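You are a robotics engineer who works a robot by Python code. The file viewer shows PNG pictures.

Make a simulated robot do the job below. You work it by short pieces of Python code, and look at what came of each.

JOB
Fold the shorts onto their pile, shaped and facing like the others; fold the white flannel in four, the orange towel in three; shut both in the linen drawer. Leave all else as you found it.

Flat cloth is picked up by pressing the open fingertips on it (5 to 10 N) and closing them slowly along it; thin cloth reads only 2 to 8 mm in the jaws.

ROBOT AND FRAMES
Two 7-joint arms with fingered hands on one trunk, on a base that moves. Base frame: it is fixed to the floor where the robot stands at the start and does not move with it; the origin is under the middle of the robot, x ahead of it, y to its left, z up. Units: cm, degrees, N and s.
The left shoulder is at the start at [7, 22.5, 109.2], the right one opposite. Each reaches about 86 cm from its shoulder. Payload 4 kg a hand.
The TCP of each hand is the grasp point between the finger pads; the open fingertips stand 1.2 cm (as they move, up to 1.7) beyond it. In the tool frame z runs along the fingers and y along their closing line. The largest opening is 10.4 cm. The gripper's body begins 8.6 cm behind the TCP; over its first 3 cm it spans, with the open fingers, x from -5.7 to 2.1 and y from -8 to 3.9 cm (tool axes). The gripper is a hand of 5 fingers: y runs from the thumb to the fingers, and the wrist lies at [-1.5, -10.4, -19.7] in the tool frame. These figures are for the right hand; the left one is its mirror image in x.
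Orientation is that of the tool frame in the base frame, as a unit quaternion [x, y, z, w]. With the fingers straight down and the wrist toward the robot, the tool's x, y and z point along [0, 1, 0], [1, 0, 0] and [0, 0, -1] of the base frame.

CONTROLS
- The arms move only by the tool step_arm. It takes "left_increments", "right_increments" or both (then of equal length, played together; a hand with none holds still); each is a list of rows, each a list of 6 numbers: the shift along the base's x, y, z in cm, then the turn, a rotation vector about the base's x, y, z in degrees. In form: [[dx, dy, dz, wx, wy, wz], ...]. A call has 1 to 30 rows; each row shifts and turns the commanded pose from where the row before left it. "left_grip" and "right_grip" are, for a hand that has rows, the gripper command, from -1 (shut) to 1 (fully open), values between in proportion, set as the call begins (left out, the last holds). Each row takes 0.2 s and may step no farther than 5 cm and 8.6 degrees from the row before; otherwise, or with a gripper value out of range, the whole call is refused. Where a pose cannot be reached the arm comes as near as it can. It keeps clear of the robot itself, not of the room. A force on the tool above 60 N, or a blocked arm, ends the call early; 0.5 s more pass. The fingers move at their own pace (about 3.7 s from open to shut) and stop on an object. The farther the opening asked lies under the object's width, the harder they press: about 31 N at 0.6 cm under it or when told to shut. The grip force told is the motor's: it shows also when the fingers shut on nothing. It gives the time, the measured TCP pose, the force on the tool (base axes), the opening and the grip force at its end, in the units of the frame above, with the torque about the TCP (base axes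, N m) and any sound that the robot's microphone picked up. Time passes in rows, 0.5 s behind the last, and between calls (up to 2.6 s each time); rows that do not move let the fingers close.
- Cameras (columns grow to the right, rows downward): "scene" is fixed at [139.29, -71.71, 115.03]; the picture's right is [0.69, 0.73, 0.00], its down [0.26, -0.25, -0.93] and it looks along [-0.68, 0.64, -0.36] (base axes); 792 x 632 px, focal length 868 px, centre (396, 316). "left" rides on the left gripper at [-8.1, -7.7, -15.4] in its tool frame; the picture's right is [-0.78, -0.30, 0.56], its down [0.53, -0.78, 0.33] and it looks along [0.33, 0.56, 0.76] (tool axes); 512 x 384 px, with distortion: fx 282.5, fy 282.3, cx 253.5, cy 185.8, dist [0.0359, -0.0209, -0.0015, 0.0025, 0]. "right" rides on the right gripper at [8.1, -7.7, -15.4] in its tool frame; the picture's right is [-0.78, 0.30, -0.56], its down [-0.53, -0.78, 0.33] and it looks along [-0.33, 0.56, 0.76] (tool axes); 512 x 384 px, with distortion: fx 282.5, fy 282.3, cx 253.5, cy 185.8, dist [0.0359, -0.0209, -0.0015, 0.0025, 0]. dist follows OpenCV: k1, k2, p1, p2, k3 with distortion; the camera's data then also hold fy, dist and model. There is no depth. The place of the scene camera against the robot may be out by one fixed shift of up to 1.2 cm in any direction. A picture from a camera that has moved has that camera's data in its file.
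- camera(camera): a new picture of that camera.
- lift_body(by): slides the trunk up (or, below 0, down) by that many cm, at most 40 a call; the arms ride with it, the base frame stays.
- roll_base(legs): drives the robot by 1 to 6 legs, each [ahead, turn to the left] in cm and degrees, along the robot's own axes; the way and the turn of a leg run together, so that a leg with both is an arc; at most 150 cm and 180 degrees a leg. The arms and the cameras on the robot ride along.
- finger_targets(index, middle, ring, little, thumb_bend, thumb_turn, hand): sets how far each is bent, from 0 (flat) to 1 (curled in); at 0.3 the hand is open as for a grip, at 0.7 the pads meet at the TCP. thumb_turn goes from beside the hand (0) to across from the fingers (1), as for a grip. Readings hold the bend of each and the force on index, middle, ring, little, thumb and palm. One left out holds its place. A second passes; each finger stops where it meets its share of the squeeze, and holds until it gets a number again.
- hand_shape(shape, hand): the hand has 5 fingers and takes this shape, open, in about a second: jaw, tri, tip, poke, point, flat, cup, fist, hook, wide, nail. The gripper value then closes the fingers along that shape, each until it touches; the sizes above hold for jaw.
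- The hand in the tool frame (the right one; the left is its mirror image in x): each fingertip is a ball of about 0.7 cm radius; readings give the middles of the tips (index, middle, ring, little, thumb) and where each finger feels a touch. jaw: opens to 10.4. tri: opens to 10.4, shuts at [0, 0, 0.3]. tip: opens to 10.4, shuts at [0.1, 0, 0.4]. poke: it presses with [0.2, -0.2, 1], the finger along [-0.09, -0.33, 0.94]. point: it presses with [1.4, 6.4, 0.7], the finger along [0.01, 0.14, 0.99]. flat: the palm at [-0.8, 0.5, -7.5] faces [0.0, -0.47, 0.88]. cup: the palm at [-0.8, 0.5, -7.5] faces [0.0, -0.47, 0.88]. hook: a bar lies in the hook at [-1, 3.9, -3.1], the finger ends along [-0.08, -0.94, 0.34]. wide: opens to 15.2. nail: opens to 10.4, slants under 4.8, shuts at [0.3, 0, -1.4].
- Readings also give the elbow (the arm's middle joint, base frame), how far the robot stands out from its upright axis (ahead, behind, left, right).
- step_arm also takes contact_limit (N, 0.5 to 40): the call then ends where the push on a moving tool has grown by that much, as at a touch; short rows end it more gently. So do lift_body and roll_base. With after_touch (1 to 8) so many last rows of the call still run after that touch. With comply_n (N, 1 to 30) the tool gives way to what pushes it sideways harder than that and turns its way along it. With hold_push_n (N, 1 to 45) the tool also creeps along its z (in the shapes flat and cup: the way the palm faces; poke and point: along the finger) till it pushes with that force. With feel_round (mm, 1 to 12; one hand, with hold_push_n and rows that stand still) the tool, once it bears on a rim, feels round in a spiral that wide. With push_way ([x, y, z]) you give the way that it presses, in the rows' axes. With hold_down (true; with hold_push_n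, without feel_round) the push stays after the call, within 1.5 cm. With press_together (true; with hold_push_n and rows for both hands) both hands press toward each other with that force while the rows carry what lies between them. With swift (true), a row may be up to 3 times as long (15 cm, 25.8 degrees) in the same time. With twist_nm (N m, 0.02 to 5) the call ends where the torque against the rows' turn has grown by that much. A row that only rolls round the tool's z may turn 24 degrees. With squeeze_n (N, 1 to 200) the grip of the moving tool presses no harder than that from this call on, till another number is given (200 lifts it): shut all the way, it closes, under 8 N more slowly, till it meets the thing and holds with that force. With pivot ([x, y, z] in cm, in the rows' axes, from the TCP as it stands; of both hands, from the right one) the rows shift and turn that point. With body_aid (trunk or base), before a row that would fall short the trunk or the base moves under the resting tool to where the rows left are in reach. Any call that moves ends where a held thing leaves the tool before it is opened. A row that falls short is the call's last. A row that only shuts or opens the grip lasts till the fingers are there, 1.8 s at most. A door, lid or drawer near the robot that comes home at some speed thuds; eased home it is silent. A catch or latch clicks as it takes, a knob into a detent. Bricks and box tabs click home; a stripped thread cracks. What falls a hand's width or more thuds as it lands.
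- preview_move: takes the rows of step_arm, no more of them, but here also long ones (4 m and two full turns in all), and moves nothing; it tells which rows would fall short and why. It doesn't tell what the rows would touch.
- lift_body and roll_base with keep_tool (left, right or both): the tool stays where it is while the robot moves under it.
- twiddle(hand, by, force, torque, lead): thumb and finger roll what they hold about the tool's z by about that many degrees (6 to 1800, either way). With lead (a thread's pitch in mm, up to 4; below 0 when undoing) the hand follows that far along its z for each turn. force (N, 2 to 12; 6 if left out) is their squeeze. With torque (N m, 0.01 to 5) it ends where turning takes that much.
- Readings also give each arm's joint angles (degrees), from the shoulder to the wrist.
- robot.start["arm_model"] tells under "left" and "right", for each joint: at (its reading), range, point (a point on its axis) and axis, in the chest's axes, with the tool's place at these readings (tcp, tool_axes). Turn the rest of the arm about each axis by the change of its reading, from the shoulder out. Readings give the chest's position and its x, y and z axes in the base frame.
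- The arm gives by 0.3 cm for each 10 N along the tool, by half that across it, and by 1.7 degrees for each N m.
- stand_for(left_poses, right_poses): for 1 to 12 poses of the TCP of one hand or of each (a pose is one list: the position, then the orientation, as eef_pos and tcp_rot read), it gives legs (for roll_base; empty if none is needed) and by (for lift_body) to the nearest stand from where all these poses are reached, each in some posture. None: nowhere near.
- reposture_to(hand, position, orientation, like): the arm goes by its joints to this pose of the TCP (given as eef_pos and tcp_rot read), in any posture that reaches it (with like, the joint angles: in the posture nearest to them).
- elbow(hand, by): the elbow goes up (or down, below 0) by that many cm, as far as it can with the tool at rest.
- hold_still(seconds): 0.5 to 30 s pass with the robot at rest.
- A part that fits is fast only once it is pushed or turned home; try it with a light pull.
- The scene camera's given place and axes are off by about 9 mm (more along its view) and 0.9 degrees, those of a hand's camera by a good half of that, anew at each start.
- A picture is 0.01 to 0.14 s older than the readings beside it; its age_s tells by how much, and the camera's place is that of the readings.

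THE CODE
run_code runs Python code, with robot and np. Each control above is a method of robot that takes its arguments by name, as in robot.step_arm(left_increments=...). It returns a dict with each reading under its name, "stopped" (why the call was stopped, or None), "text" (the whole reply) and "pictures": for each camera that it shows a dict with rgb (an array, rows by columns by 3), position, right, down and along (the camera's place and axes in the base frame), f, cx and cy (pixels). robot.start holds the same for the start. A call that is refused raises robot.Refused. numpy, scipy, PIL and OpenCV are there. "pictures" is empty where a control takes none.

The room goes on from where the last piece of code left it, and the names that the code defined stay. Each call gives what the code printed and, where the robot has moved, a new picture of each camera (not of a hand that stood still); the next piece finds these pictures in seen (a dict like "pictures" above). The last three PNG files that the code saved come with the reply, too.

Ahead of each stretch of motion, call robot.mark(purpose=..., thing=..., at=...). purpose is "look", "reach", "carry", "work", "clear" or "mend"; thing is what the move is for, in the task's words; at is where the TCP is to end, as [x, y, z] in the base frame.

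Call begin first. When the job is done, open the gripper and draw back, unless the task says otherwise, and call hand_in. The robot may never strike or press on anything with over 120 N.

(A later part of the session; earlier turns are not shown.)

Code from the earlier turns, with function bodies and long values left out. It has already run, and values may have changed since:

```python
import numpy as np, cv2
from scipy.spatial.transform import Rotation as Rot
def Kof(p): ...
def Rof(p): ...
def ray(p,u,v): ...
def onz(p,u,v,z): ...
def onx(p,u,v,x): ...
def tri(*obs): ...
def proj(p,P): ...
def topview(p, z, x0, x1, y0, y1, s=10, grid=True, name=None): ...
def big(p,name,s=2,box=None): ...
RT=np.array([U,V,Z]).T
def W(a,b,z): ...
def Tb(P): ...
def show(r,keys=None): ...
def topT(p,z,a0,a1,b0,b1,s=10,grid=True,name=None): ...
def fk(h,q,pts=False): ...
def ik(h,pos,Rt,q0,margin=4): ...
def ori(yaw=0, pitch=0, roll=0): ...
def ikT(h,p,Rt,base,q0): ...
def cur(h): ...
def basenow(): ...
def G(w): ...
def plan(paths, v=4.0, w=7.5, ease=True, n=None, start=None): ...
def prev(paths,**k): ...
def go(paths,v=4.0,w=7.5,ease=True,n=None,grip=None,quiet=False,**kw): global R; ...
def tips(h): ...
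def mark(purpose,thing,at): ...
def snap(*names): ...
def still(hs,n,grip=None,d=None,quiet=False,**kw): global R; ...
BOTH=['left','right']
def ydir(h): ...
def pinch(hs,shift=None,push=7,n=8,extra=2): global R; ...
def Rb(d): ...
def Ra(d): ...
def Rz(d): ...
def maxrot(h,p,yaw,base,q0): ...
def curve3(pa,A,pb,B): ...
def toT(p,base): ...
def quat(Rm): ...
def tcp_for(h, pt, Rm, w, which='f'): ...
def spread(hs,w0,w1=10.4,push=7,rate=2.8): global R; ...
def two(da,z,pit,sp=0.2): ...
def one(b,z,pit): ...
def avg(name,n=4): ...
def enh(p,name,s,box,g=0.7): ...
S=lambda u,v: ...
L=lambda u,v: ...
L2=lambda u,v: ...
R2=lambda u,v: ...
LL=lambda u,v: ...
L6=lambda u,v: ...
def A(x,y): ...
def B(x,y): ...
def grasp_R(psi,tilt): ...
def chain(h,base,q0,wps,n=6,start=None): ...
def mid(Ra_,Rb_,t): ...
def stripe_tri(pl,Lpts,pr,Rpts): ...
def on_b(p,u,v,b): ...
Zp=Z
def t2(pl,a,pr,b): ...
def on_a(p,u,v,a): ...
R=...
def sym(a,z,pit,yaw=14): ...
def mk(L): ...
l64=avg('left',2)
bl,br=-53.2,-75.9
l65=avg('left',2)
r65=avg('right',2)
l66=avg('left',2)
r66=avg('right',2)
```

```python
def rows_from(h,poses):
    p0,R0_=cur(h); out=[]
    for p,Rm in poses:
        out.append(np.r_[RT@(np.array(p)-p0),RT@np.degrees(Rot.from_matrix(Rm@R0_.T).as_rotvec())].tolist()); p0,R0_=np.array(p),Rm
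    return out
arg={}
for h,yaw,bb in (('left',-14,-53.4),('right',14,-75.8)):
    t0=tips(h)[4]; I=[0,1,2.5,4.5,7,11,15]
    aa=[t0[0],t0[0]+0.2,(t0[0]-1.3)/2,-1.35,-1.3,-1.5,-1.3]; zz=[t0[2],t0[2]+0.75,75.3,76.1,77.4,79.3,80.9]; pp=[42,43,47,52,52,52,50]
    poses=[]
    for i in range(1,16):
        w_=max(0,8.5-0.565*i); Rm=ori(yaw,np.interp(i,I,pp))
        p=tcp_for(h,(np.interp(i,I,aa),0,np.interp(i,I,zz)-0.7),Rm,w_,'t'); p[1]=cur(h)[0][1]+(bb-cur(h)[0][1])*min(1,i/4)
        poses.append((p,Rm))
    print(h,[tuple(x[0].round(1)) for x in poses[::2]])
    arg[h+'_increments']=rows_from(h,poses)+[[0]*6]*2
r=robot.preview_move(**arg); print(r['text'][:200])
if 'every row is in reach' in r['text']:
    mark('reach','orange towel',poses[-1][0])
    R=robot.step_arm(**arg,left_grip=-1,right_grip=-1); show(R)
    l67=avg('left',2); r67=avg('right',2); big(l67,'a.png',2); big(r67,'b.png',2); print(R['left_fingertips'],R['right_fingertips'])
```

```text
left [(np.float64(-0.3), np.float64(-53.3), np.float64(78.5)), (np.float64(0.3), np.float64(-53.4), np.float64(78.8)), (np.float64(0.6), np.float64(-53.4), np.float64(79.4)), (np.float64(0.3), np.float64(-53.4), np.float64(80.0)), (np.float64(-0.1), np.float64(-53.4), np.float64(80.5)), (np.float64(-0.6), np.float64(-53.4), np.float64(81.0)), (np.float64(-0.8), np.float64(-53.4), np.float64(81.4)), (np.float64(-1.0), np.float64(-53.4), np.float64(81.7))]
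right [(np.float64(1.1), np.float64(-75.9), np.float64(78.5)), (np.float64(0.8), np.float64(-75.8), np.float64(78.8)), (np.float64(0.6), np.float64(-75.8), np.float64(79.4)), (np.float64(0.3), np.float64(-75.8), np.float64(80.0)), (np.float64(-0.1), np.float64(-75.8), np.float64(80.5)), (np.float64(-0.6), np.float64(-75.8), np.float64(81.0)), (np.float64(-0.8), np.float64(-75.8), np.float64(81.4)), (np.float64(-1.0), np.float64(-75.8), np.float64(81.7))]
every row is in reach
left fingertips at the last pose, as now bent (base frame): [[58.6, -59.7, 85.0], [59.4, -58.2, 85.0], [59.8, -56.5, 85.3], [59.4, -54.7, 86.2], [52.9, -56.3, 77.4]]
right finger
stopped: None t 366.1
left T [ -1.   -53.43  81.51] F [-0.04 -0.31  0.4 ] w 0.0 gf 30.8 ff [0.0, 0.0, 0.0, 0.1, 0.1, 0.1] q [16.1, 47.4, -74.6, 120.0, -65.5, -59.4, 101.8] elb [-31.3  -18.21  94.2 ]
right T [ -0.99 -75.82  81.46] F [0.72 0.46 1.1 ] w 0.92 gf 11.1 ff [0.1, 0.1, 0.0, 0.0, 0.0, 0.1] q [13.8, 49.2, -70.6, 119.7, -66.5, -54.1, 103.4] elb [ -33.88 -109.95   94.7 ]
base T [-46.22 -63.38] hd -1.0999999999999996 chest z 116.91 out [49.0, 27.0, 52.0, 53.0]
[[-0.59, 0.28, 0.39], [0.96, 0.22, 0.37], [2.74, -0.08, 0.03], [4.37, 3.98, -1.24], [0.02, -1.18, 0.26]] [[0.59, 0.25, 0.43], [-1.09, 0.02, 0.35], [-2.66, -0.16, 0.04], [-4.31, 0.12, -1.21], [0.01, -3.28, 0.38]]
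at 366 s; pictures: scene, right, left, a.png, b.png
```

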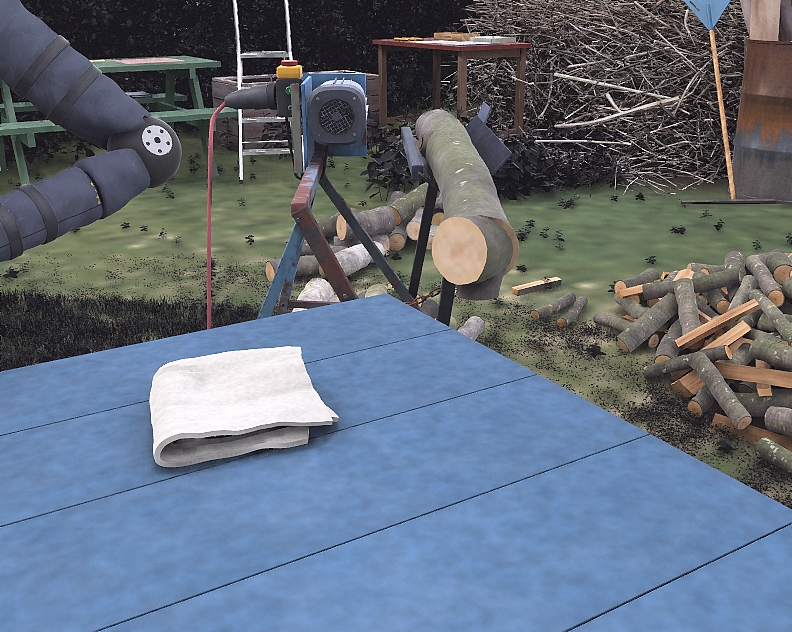

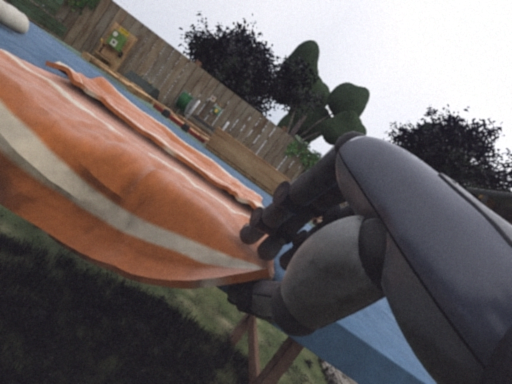

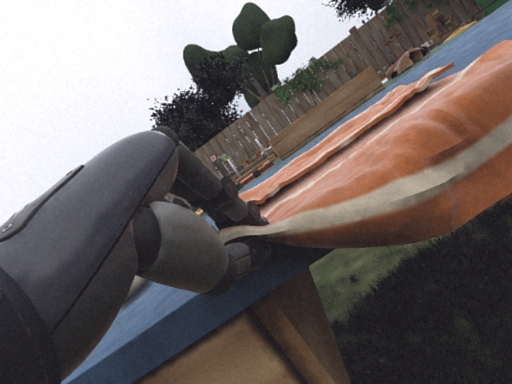

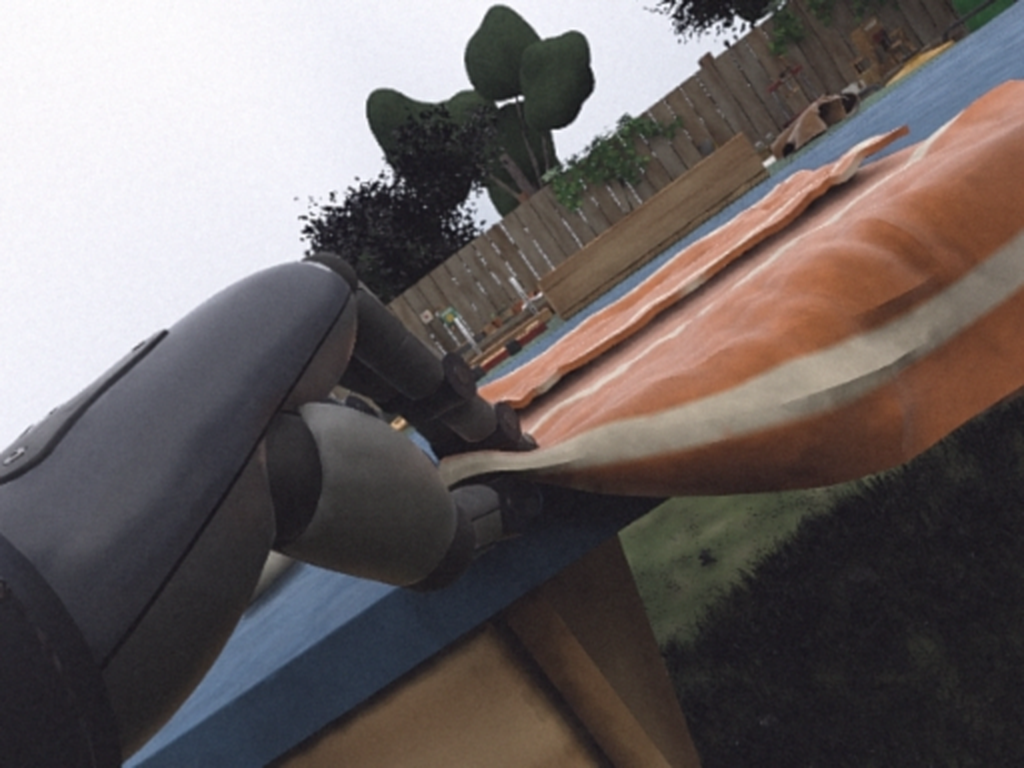

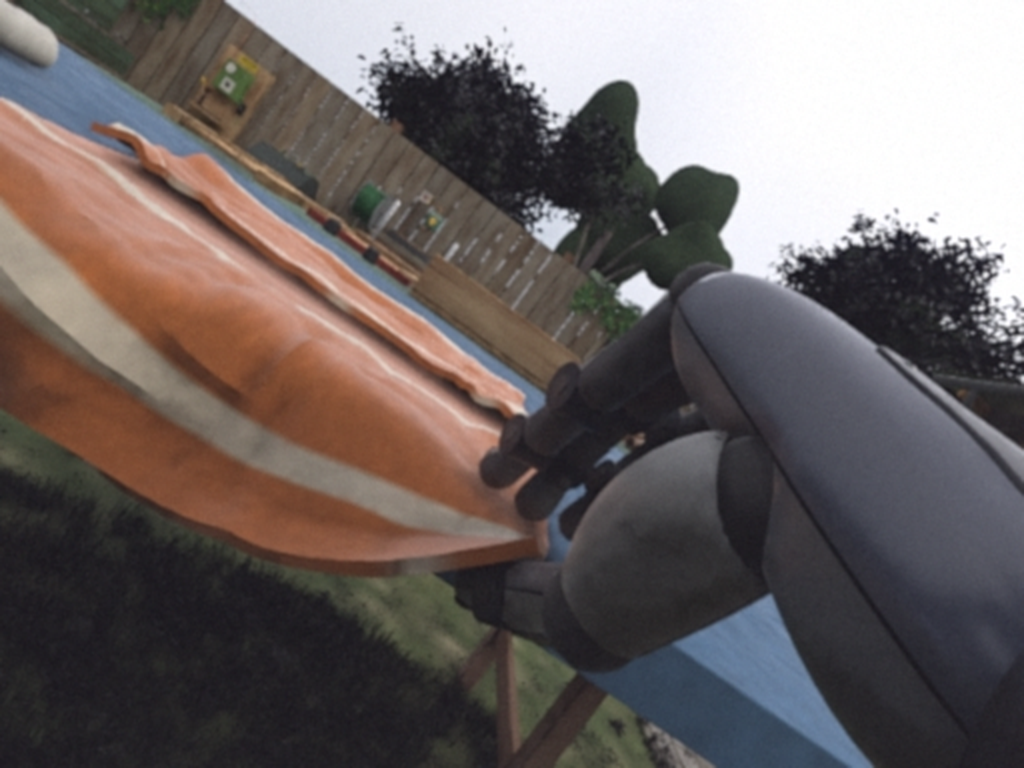

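```python
enh(l67,'a.png',6,(190,170,370,300),g=0.55); enh(r67,'b.png',6,(150,200,330,330),g=0.55)
print(R['text']); print(tips('right')); print(tips('left'))
```

```text
time: 366.1
left_eef_pos: [55.71, -57.65, 81.51]
left_tcp_rot: [0.769, 0.482, 0.222, 0.358]
left_ft_force: [-0.1, -0.3, 0.4]
left_mean force: [-0.03, -0.13, 0.08]
left_torque: [0.28, -0.1, 0.22]
left_gripper_width: 0.0
left_finger_force: 30.8
left_shape: jaw
left_bend: [0.7, 0.71, 0.72, 0.46, 0.66, 1.0]
left_finger forces: [0.0, 0.0, 0.0, 0.1, 0.1, 0.1]
left_fingertips: [[-0.59, 0.28, 0.39], [0.96, 0.22, 0.37], [2.74, -0.08, 0.03], [4.37, 3.98, -1.24], [0.02, -1.18, 0.26]]
left_joint angles: [16.1, 47.4, -74.6, 120.0, -65.5, -59.4, 101.8]
left_elbow: [33.4, -16.9, 94.2]
right_eef_pos: [51.07, -79.56, 81.46]
right_tcp_rot: [0.63, 0.653, 0.303, 0.292]
right_ft_force: [0.8, 0.3, 1.1]
right_mean force: [0.76, 0.32, 1.07]
right_torque: [-0.04, 0.09, 0.22]
right_gripper_width: 0.92
right_finger_force: 11.1
right_shape: jaw
right_bend: [0.7, 0.72, 0.72, 0.72, 0.55, 1.0]
right_finger forces: [0.1, 0.1, 0.0, 0.0, 0.0, 0.1]
right_fingertips: [[0.59, 0.25, 0.43], [-1.09, 0.02, 0.35], [-2.66, -0.16, 0.04], [-4.31, 0.12, -1.21], [0.01, -3.28, 0.38]]
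right_joint angles: [13.8, 49.2, -70.6, 119.7, -66.5, -54.1, 103.4]
right_elbow: [11.8, -106.1, 94.7]
left joints allow a turn about the tool's z of: [120.0, -140.0]
right joints allow a turn about the tool's z of: [140.0, -110.0]
trunk travel left (down, up): [-66.4, 27.6]
robot x, y, heading: [9.41, -57.98, -13.1]
stands out: [49.0, 27.0, 52.0, 53.0]
chest position: [9.42, -58.07, 116.91]
chest axes: [[0.9745, -0.2246, -0.0001], [0.2246, 0.9745, 0.0], [0.0001, 0.0, 1.0]]
[[ -0.66 -75.13  81.37]
 [ -0.45 -76.81  81.25]
 [ -0.41 -78.42  81.31]
 [ -0.76 -80.21  82.33]
 [ -2.76 -76.26  78.71]]
[[ -0.68 -54.11  81.47]
 [ -0.36 -52.6   81.44]
 [ -0.37 -50.76  81.42]
 [  1.63 -49.56  85.33]
 [ -1.55 -53.27  80.44]]
at 366 s; pictures: a.png, b.png
```

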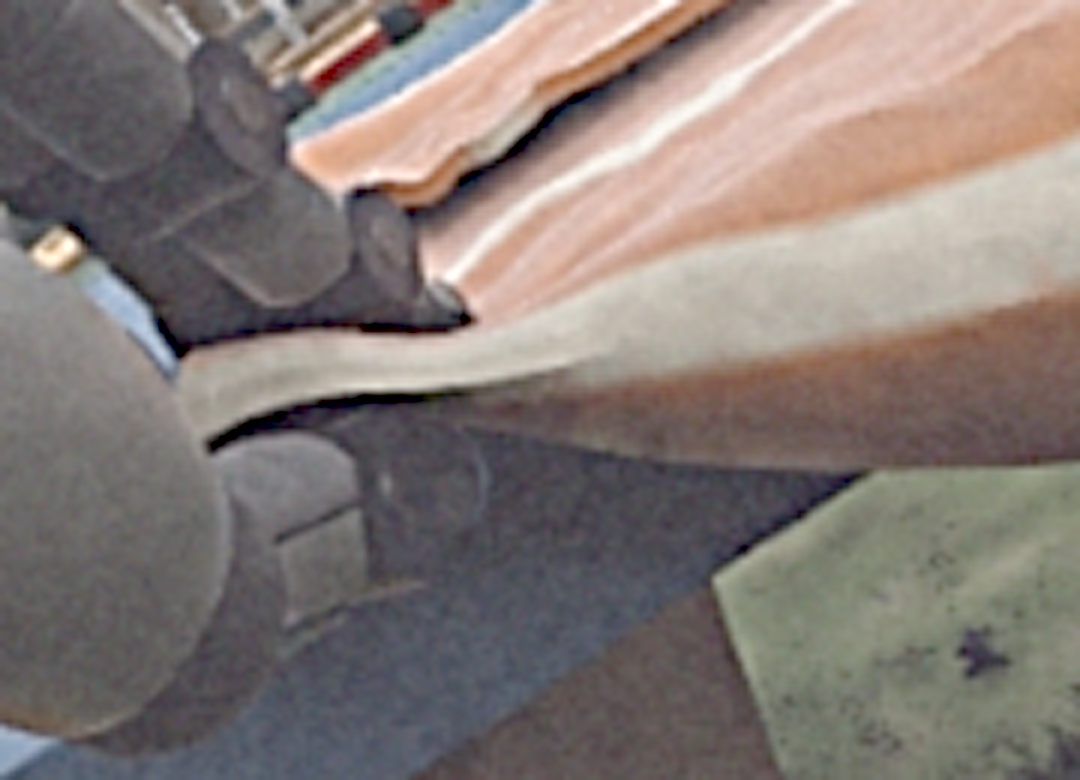

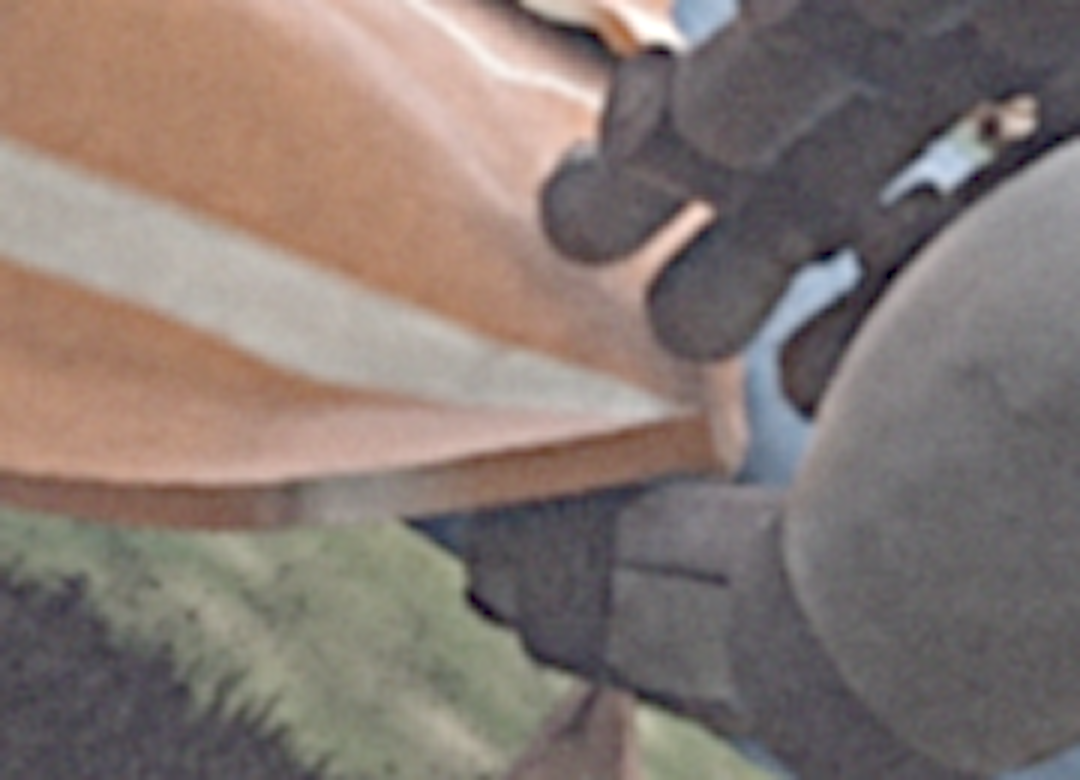

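```python
pl,Rl=cur('left'); pr,Rr=cur('right')
pL_=tcp_for('left',(1.0,-53.6,80.9),Rl,6.5); print(pL_)
mark('mend','orange towel',pL_)
dl=pL_-pl; dr=np.array([-1.7,-75.3,81.4])-pr
n=11
R=robot.step_arm(left_increments=[np.r_[RT@(dl/n+[0,0,0.25*(1 if i<2 else -1 if i>8 else 0)]),0,0,0].tolist() for i in range(n)]+[[0]*6],right_increments=[np.r_[RT@dr/3,0,0,0].tolist()]*3+[[0]*6]*9,left_grip=G(6.5),right_grip=-1); show(R)
l68=avg('left',2); r68=avg('right',2); big(l68,'a.png',2); big(r68,'b.png',2); print(R['left_fingertips'],R['right_fingertips'])
```

```text
[ -1.82 -53.17  78.83]
stopped: None t 368.8
left T [ -1.84 -53.2   78.88] F [ 0.24  1.28 -0.3 ] w 6.38 gf 0.0 ff [0.1, 0.1, 0.0, 0.1, 0.0, 0.0] q [14.9, 46.5, -76.6, 115.8, -70.1, -59.9, 106.6] elb [-31.82 -18.62  93.8 ]
right T [ -1.75 -75.28  81.43] F [ 0.12 -0.08  1.  ] w 0.0 gf 31.0 ff [0.0, 0.1, 0.0, 0.0, 0.0, 0.1] q [12.9, 48.5, -71.0, 120.2, -67.2, -55.0, 102.6] elb [ -34.16 -109.6    94.4 ]
base T [-46.22 -63.39] hd -1.0999999999999996 chest z 116.97 out [48.0, 27.0, 52.0, 53.0]
[[-0.63, 3.99, 0.33], [1.04, 3.97, 0.33], [2.74, 4.02, 0.05], [4.18, 4.13, -1.22], [0.05, -4.13, 0.4]] [[0.63, 0.02, 0.3], [-0.97, -0.26, 0.37], [-2.66, -0.16, 0.04], [-4.31, 0.12, -1.21], [0.03, -1.35, 0.13]]
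at 369 s; pictures: scene, right, left, a.png, b.png
```

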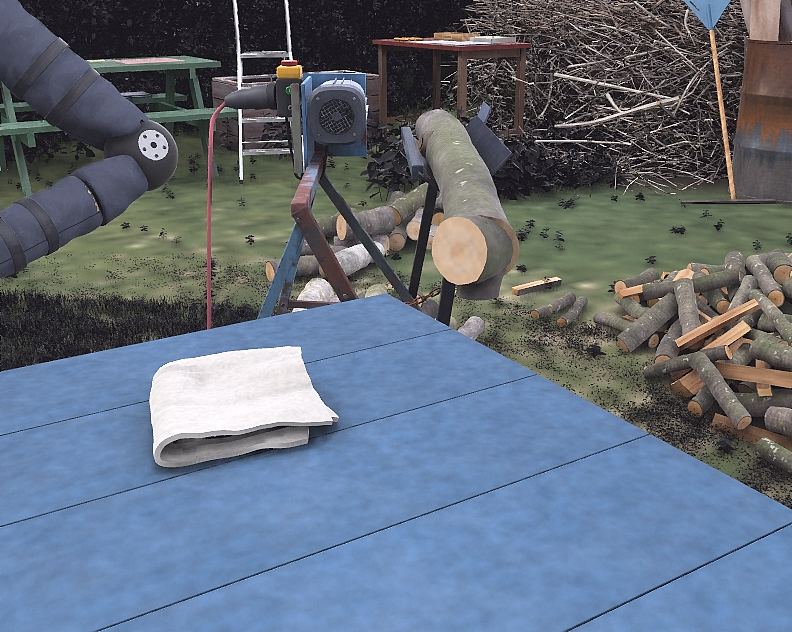

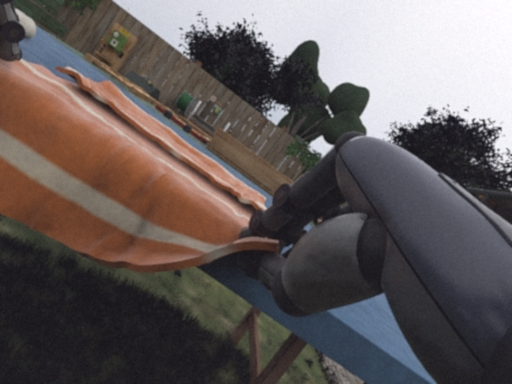

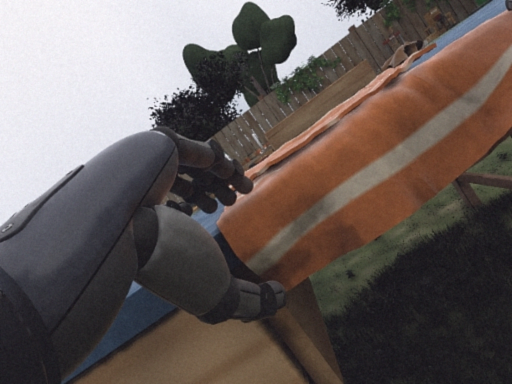

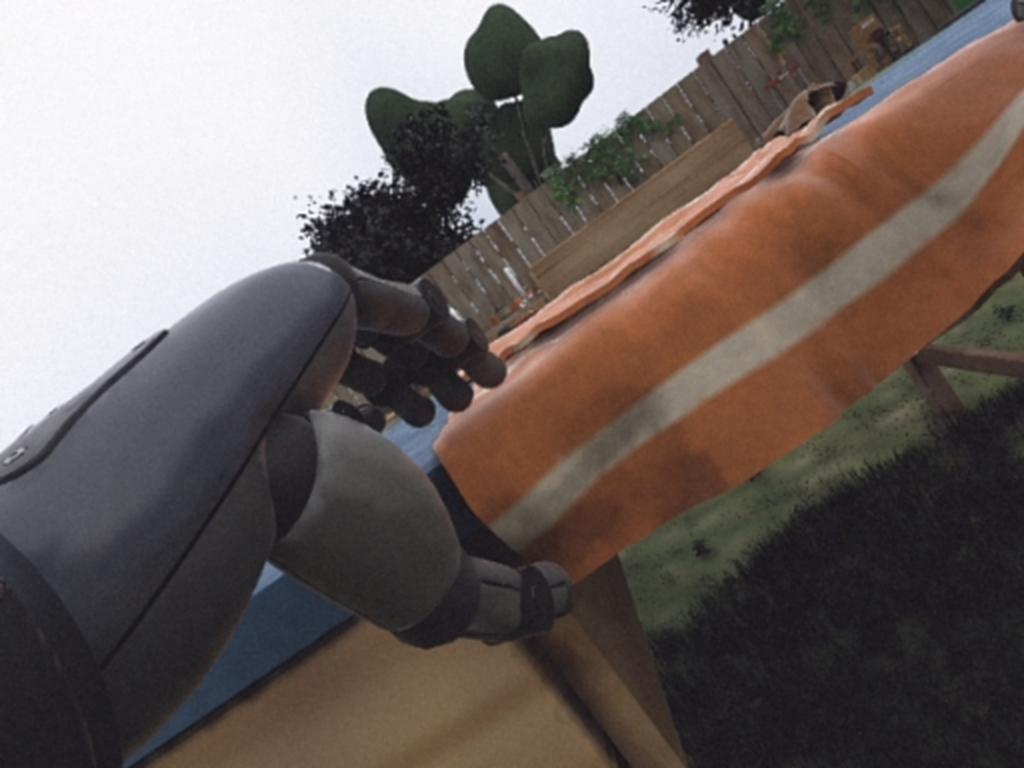

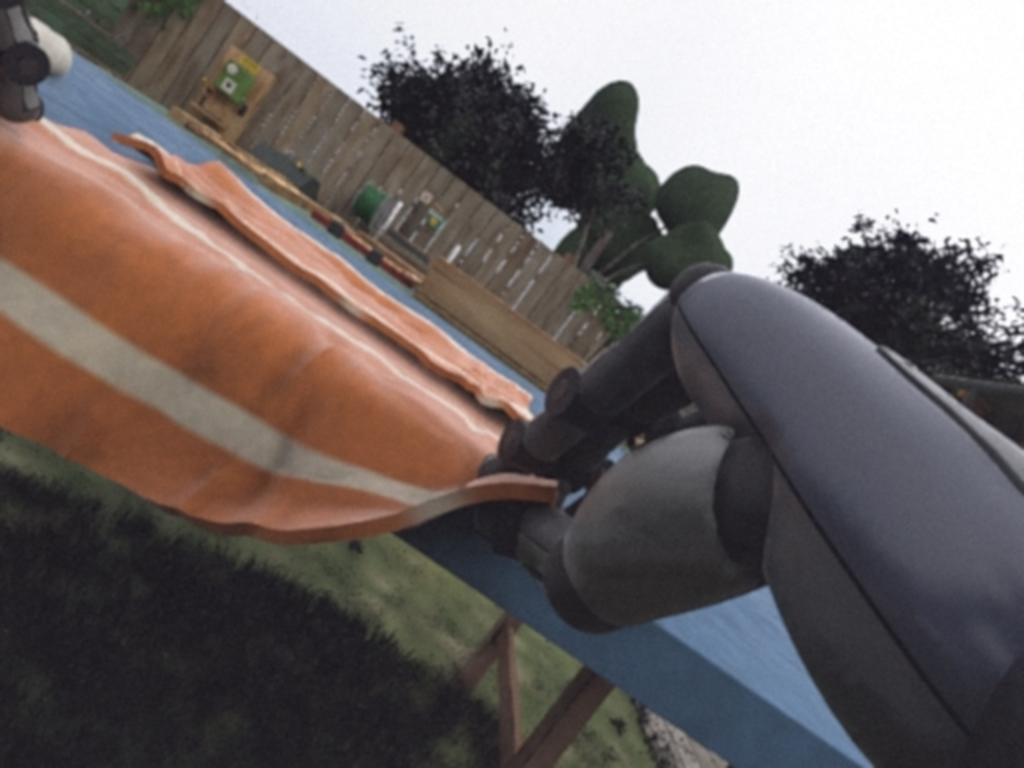

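```python
print('now stripe',[on_b(l68,503/2,537/2,b).round(1) for b in (-50.8,-51.2)],'before',[on_b(l64,537/2,562/2,b).round(1) for b in (-50.8,-51.2)],'top',[on_b(l68,435/2,445/2,b).round(1) for b in (-50.8,-51.2)])
print('on a=-1',on_a(l68,503/2,537/2,-1).round(1),on_a(l64,537/2,562/2,-1).round(1),on_a(l68,600/2,458/2,-1.2).round(1),on_a(l64,640/2,475/2,-1.2).round(1))
mark('mend','orange towel',cur('left')[0]+[3,0,-0.6])
still(['left'],5,hold_push_n=4.0,push_way=[0,0,-1],d={'left':(0,0,-0.4)},quiet=True)
still(['left'],6,d={'left':(3.0,0,0)},hold_push_n=4.0,push_way=[0,0,-1])
print(tips('left')[[0,1,4]])
l69=avg('left',2); r69=avg('right',2); big(l69,'a.png',2); big(r69,'b.png',2)
```

```text
now stripe [array([  1.7, -50.8,  76.3]), array([  0.3, -51.2,  76.7])] before [array([ -0.7, -50.8,  76.9]), array([ -2.1, -51.2,  77.6])] top [array([  1.7, -50.8,  80.8]), array([  0.3, -51.2,  81. ])]
on a=-1 [ -1.  -51.6  77.1] [ -1.  -50.9  77.1] [ -1.2 -56.   77.6] [ -1.2 -56.4  77.6]
stopped: None t 372.1
left T [  1.09 -53.16  78.26] F [-1.33  0.02  3.8 ] w 6.4 gf 0.0 ff [0.0, 0.0, 0.0, 0.1, 0.0, 0.0] q [17.1, 44.8, -74.7, 111.2, -69.1, -56.6, 108.4] elb [-30.65 -19.29  93.4 ]
right T [ -1.79 -75.29  81.45] F [0.49 0.1  0.8 ] w 0.0 gf 31.5 ff [0.0, 0.0, 0.0, 0.0, 0.0, 0.0] q [12.9, 48.5, -71.0, 120.2, -67.2, -55.0, 102.6] elb [ -34.16 -109.6    94.4 ]
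base T [-46.22 -63.38] hd -1.0999999999999996 chest z 116.97 out [51.0, 27.0, 52.0, 53.0]
[[  3.62 -54.4   80.97]
 [  4.03 -52.82  80.93]
 [ -1.17 -52.56  74.83]]
at 372 s; pictures: scene, left, a.png, b.png
```

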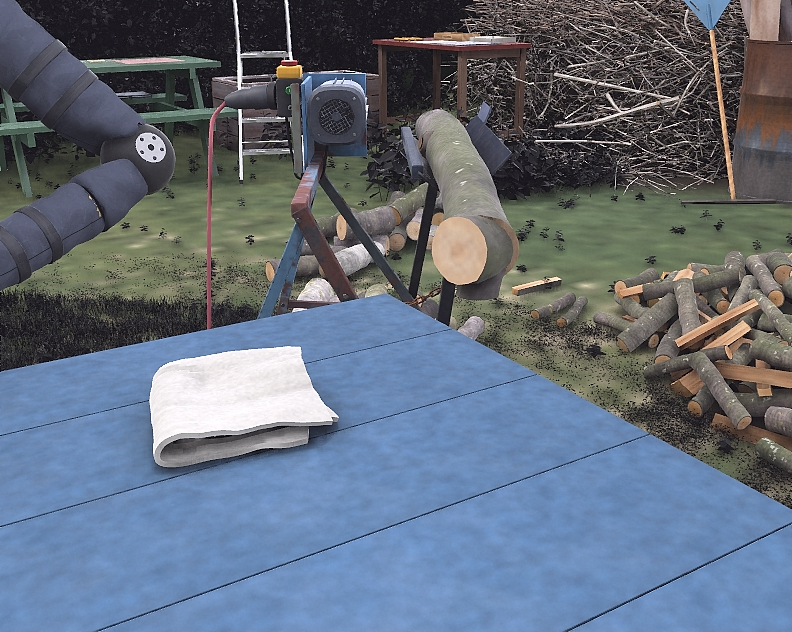

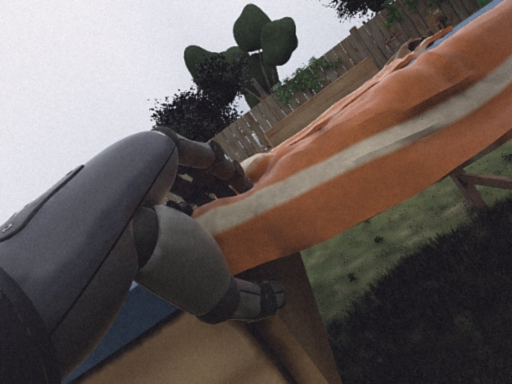

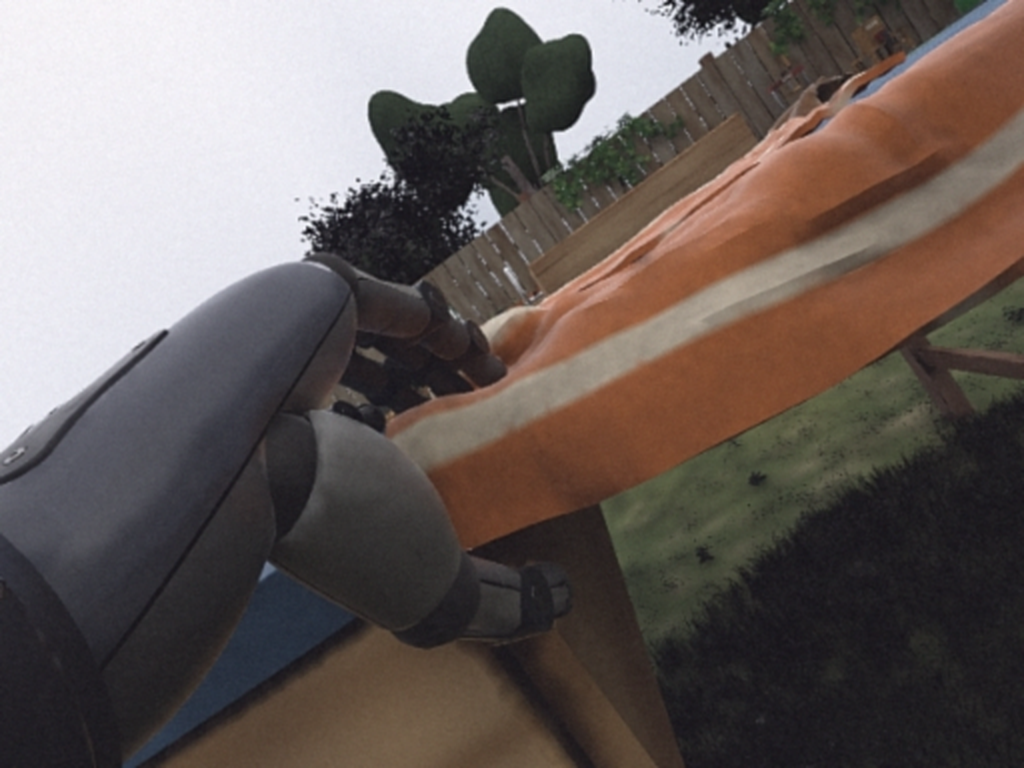

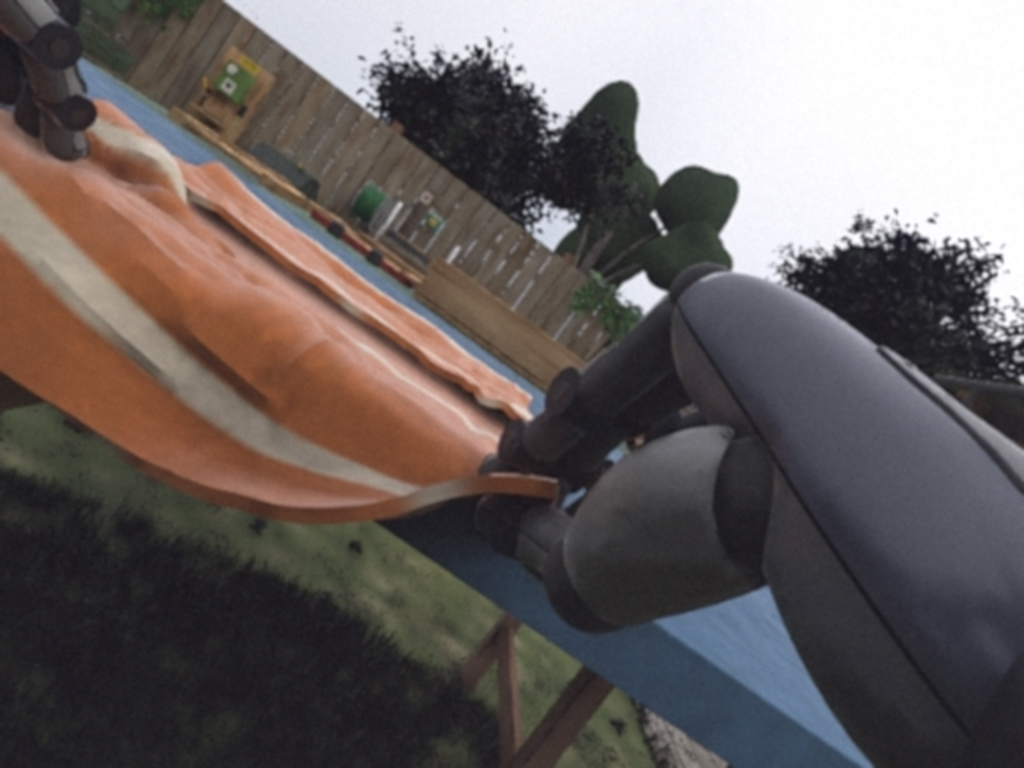

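```python
still(['left'],3,d={'left':(0.8,0,0)},hold_push_n=4.0,push_way=[0,0,-1])
print(tips('left')[[0,1,4]])
l70=avg('left',3); r70=avg('right',2); big(l70,'a.png',2); big(r70,'b.png',2); enh(l70,'c.png',6,(180,170,350,330),g=0.55)
```

```text
stopped: None t 373.6
left T [  1.92 -53.14  78.22] F [-0.76  1.17  4.2 ] w 6.42 gf 0.1 ff [0.1, 0.0, 0.0, 0.0, 0.1, 0.0] q [17.8, 44.3, -74.2, 110.2, -68.5, -55.7, 108.5] elb [-30.3  -19.53  93.4 ]
right T [ -1.79 -75.28  81.45] F [0.39 0.08 0.8 ] w 0.0 gf 31.1 ff [0.0, 0.0, 0.0, 0.1, 0.0, 0.0] q [12.9, 48.5, -71.0, 120.2, -67.2, -55.0, 102.6] elb [ -34.16 -109.6    94.4 ]
base T [-46.22 -63.38] hd -1.0999999999999996 chest z 116.97 out [52.0, 27.0, 51.0, 53.0]
[[  4.46 -54.39  80.93]
 [  4.99 -52.79  81.  ]
 [ -0.34 -52.54  74.79]]
at 374 s; pictures: scene, left, a.png, b.png, c.png
```

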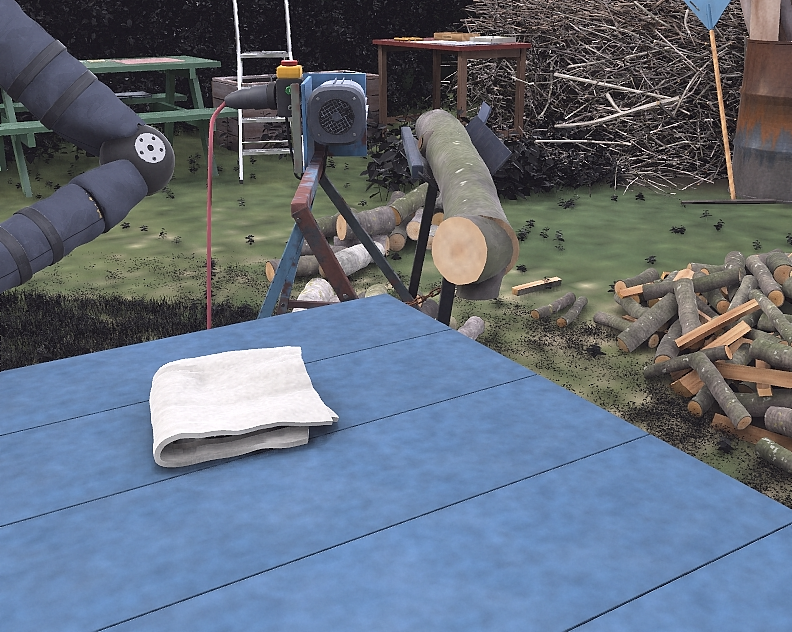

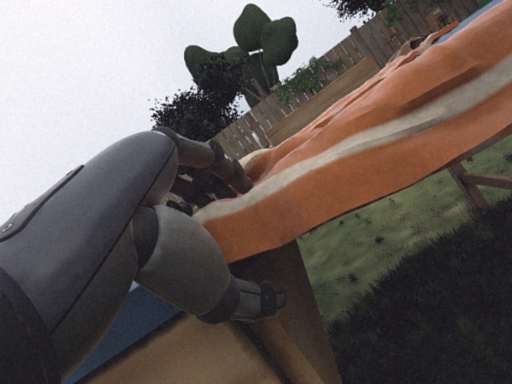

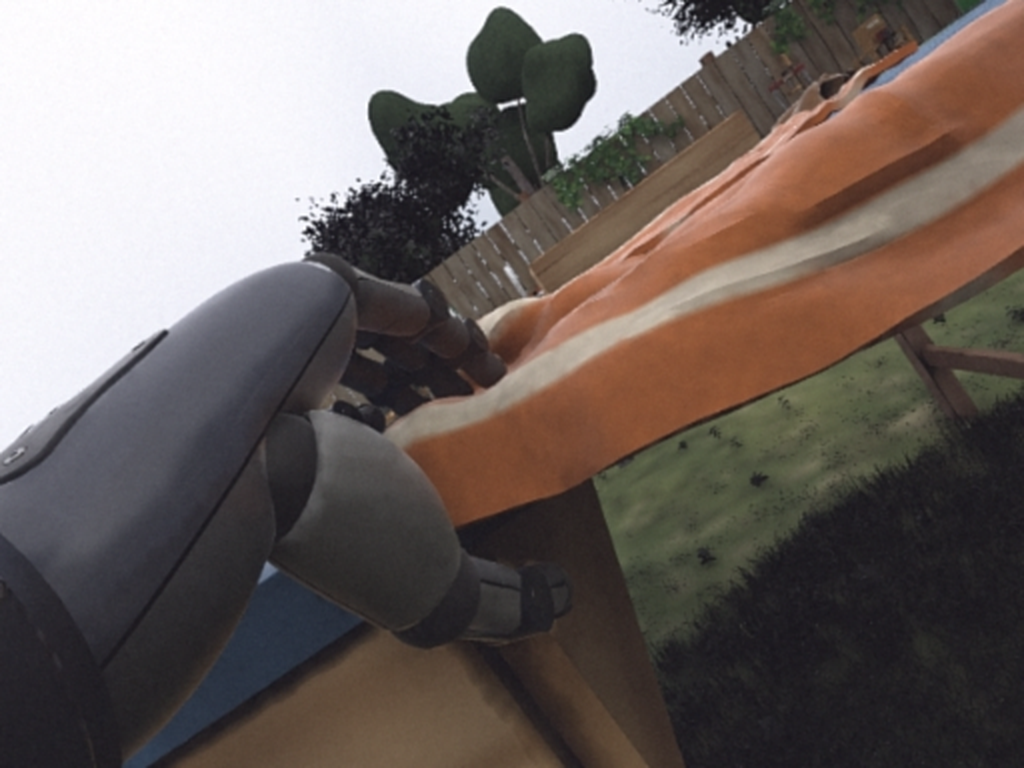

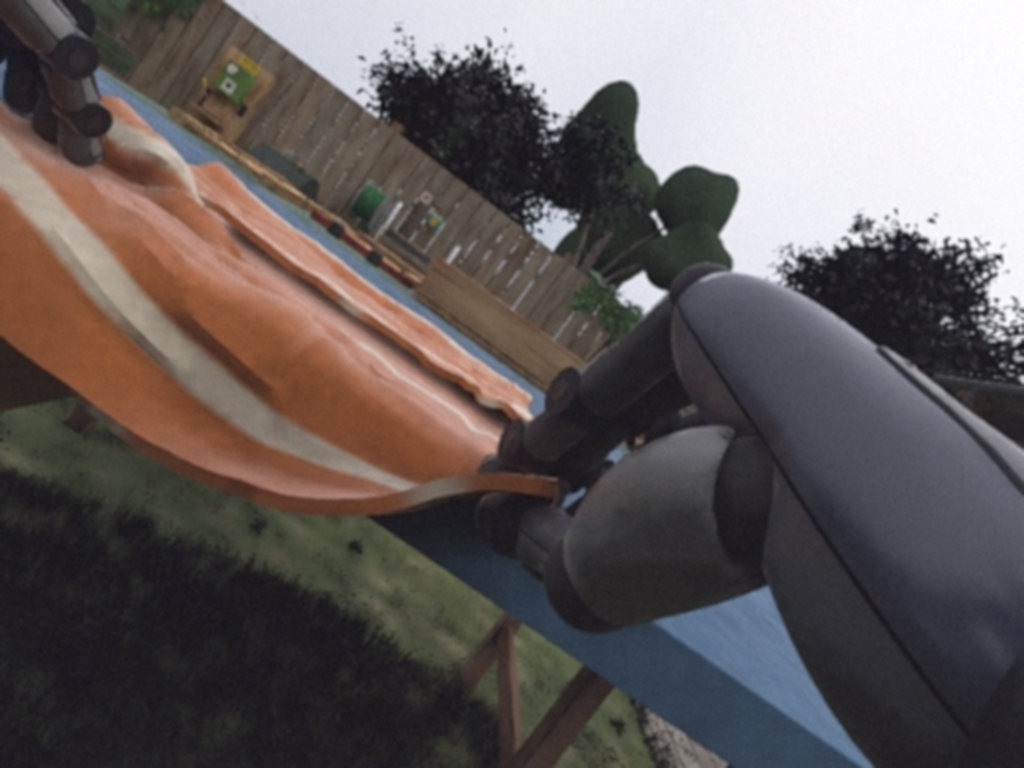

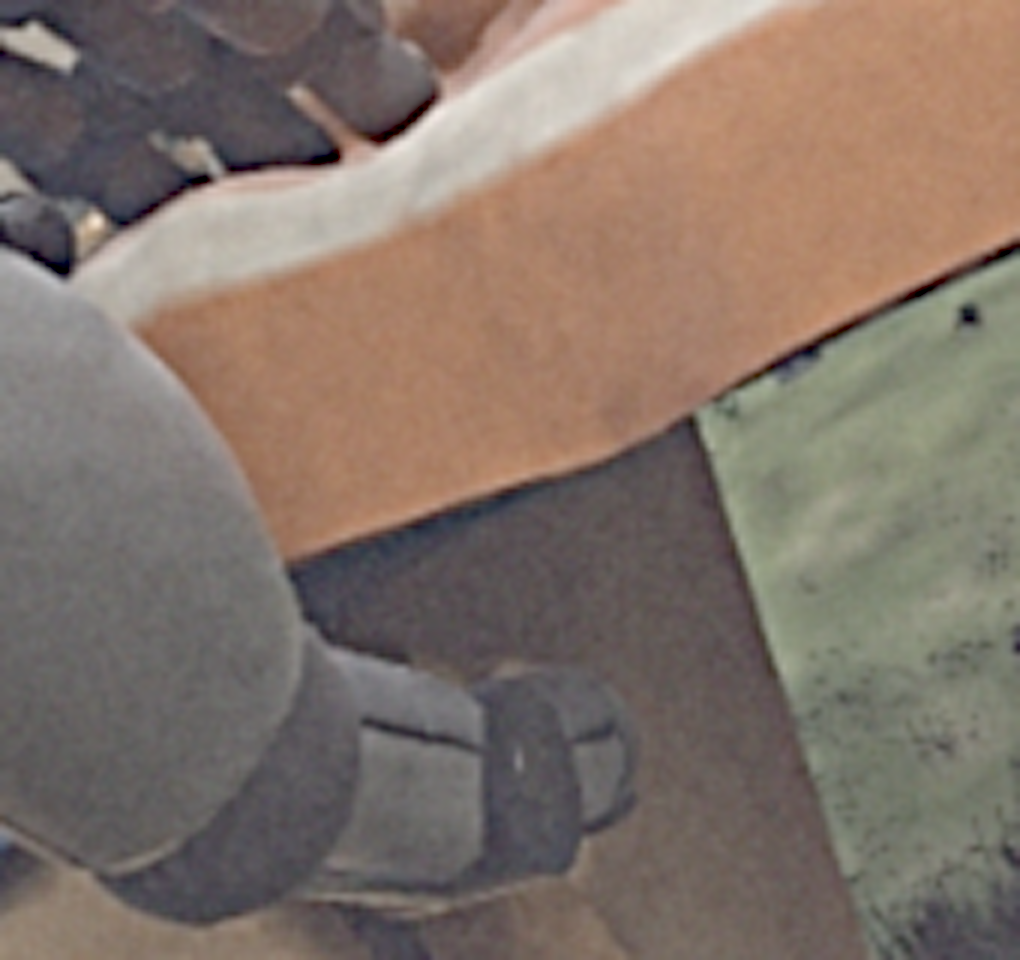

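```python
print([on_a(l70,480/2,519/2,a_).round(1) for a_ in (-1.2,-1.8,-2.4)])
h='left'; t0=tips(h)[4]; bb=-53.35
I=[0,1,3,5,7,9,11]; aa=[t0[0],t0[0]-0.1,-1.0,-1.05,-1.7,-2.3,-2.2]; zz=[t0[2],t0[2]+0.6,76.2,77.3,78.3,79.3,80.0]; pp=[50,51,54,56,56,56,55]
poses=[]
for i in range(1,12):
    w_=max(4.2,6.4-0.565*i); Rm=ori(-14,np.interp(i,I,pp))
    p=tcp_for(h,(np.interp(i,I,aa),0,np.interp(i,I,zz)-0.7),Rm,w_,'t'); p[1]=cur(h)[0][1]+(bb-cur(h)[0][1])*min(1,i/3)
    poses.append((p,Rm))
print(np.array([x[0] for x in poses]).round(1))
rows=rows_from(h,poses); r=robot.preview_move(left_increments=rows); print(r['text'][:100])
if 'every row is in reach' in r['text']:
    mark('reach','orange towel',poses[-1][0])
    R=robot.step_arm(left_increments=rows,left_grip=G(4.2)); show(R); print(tips('left')[[0,1,4]])
    l71=avg('left',3); big(l71,'a.png',2); enh(l71,'c.png',6,(180,170,350,330),g=0.55)
```

```text
[array([ -1.2, -52.4,  78.4]), array([ -1.8, -52.6,  78.6]), array([ -2.4, -52.8,  78.7])]
[[  1.6 -53.2  78.5]
 [  1.1 -53.3  78.7]
 [  0.6 -53.4  78.9]
 [  0.4 -53.4  79.3]
 [  0.3 -53.4  79.9]
 [ -0.  -53.4  80.4]
 [ -0.4 -53.4  80.9]
 [ -0.7 -53.4  81.4]
 [ -1.  -53.4  81.9]
 [ -0.9 -53.4  82.2]
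 [ -0.8 -53.4  82.5]]
every row is in reach
left fingertips at the last pose, as now bent (base frame): [[58.0, -59.3, 85.
stopped: stopped in row 10 (left hand): the held thing left the tool; the commanded pose is now the measured one t 375.9
left T [ -0.92 -53.32  81.93] F [-0.08  0.39 -0.3 ] w 4.14 gf 0.1 ff [0.1, 0.0, 0.1, 0.1, 0.0, 0.1] q [14.4, 46.6, -74.3, 116.9, -74.9, -60.0, 107.7] elb [-31.94 -18.55  93.8 ]
right T [ -1.79 -75.28  81.45] F [0.45 0.3  0.9 ] w 0.0 gf 31.4 ff [0.1, 0.1, 0.0, 0.0, 0.1, 0.0] q [12.9, 48.5, -71.1, 120.2, -67.2, -55.0, 102.6] elb [ -34.16 -109.6    94.4 ]
base T [-46.21 -63.38] hd -1.0999999999999996 chest z 116.98 out [48.0, 27.0, 52.0, 53.0]
  >> stopped in row 10 (left hand): the held thing left the tool; the commanded pose is now the measured one
[[  0.73 -54.38  83.89]
 [  1.19 -52.63  84.07]
 [ -2.32 -52.98  79.29]]
at 376 s; pictures: scene, left, a.png, c.png
```

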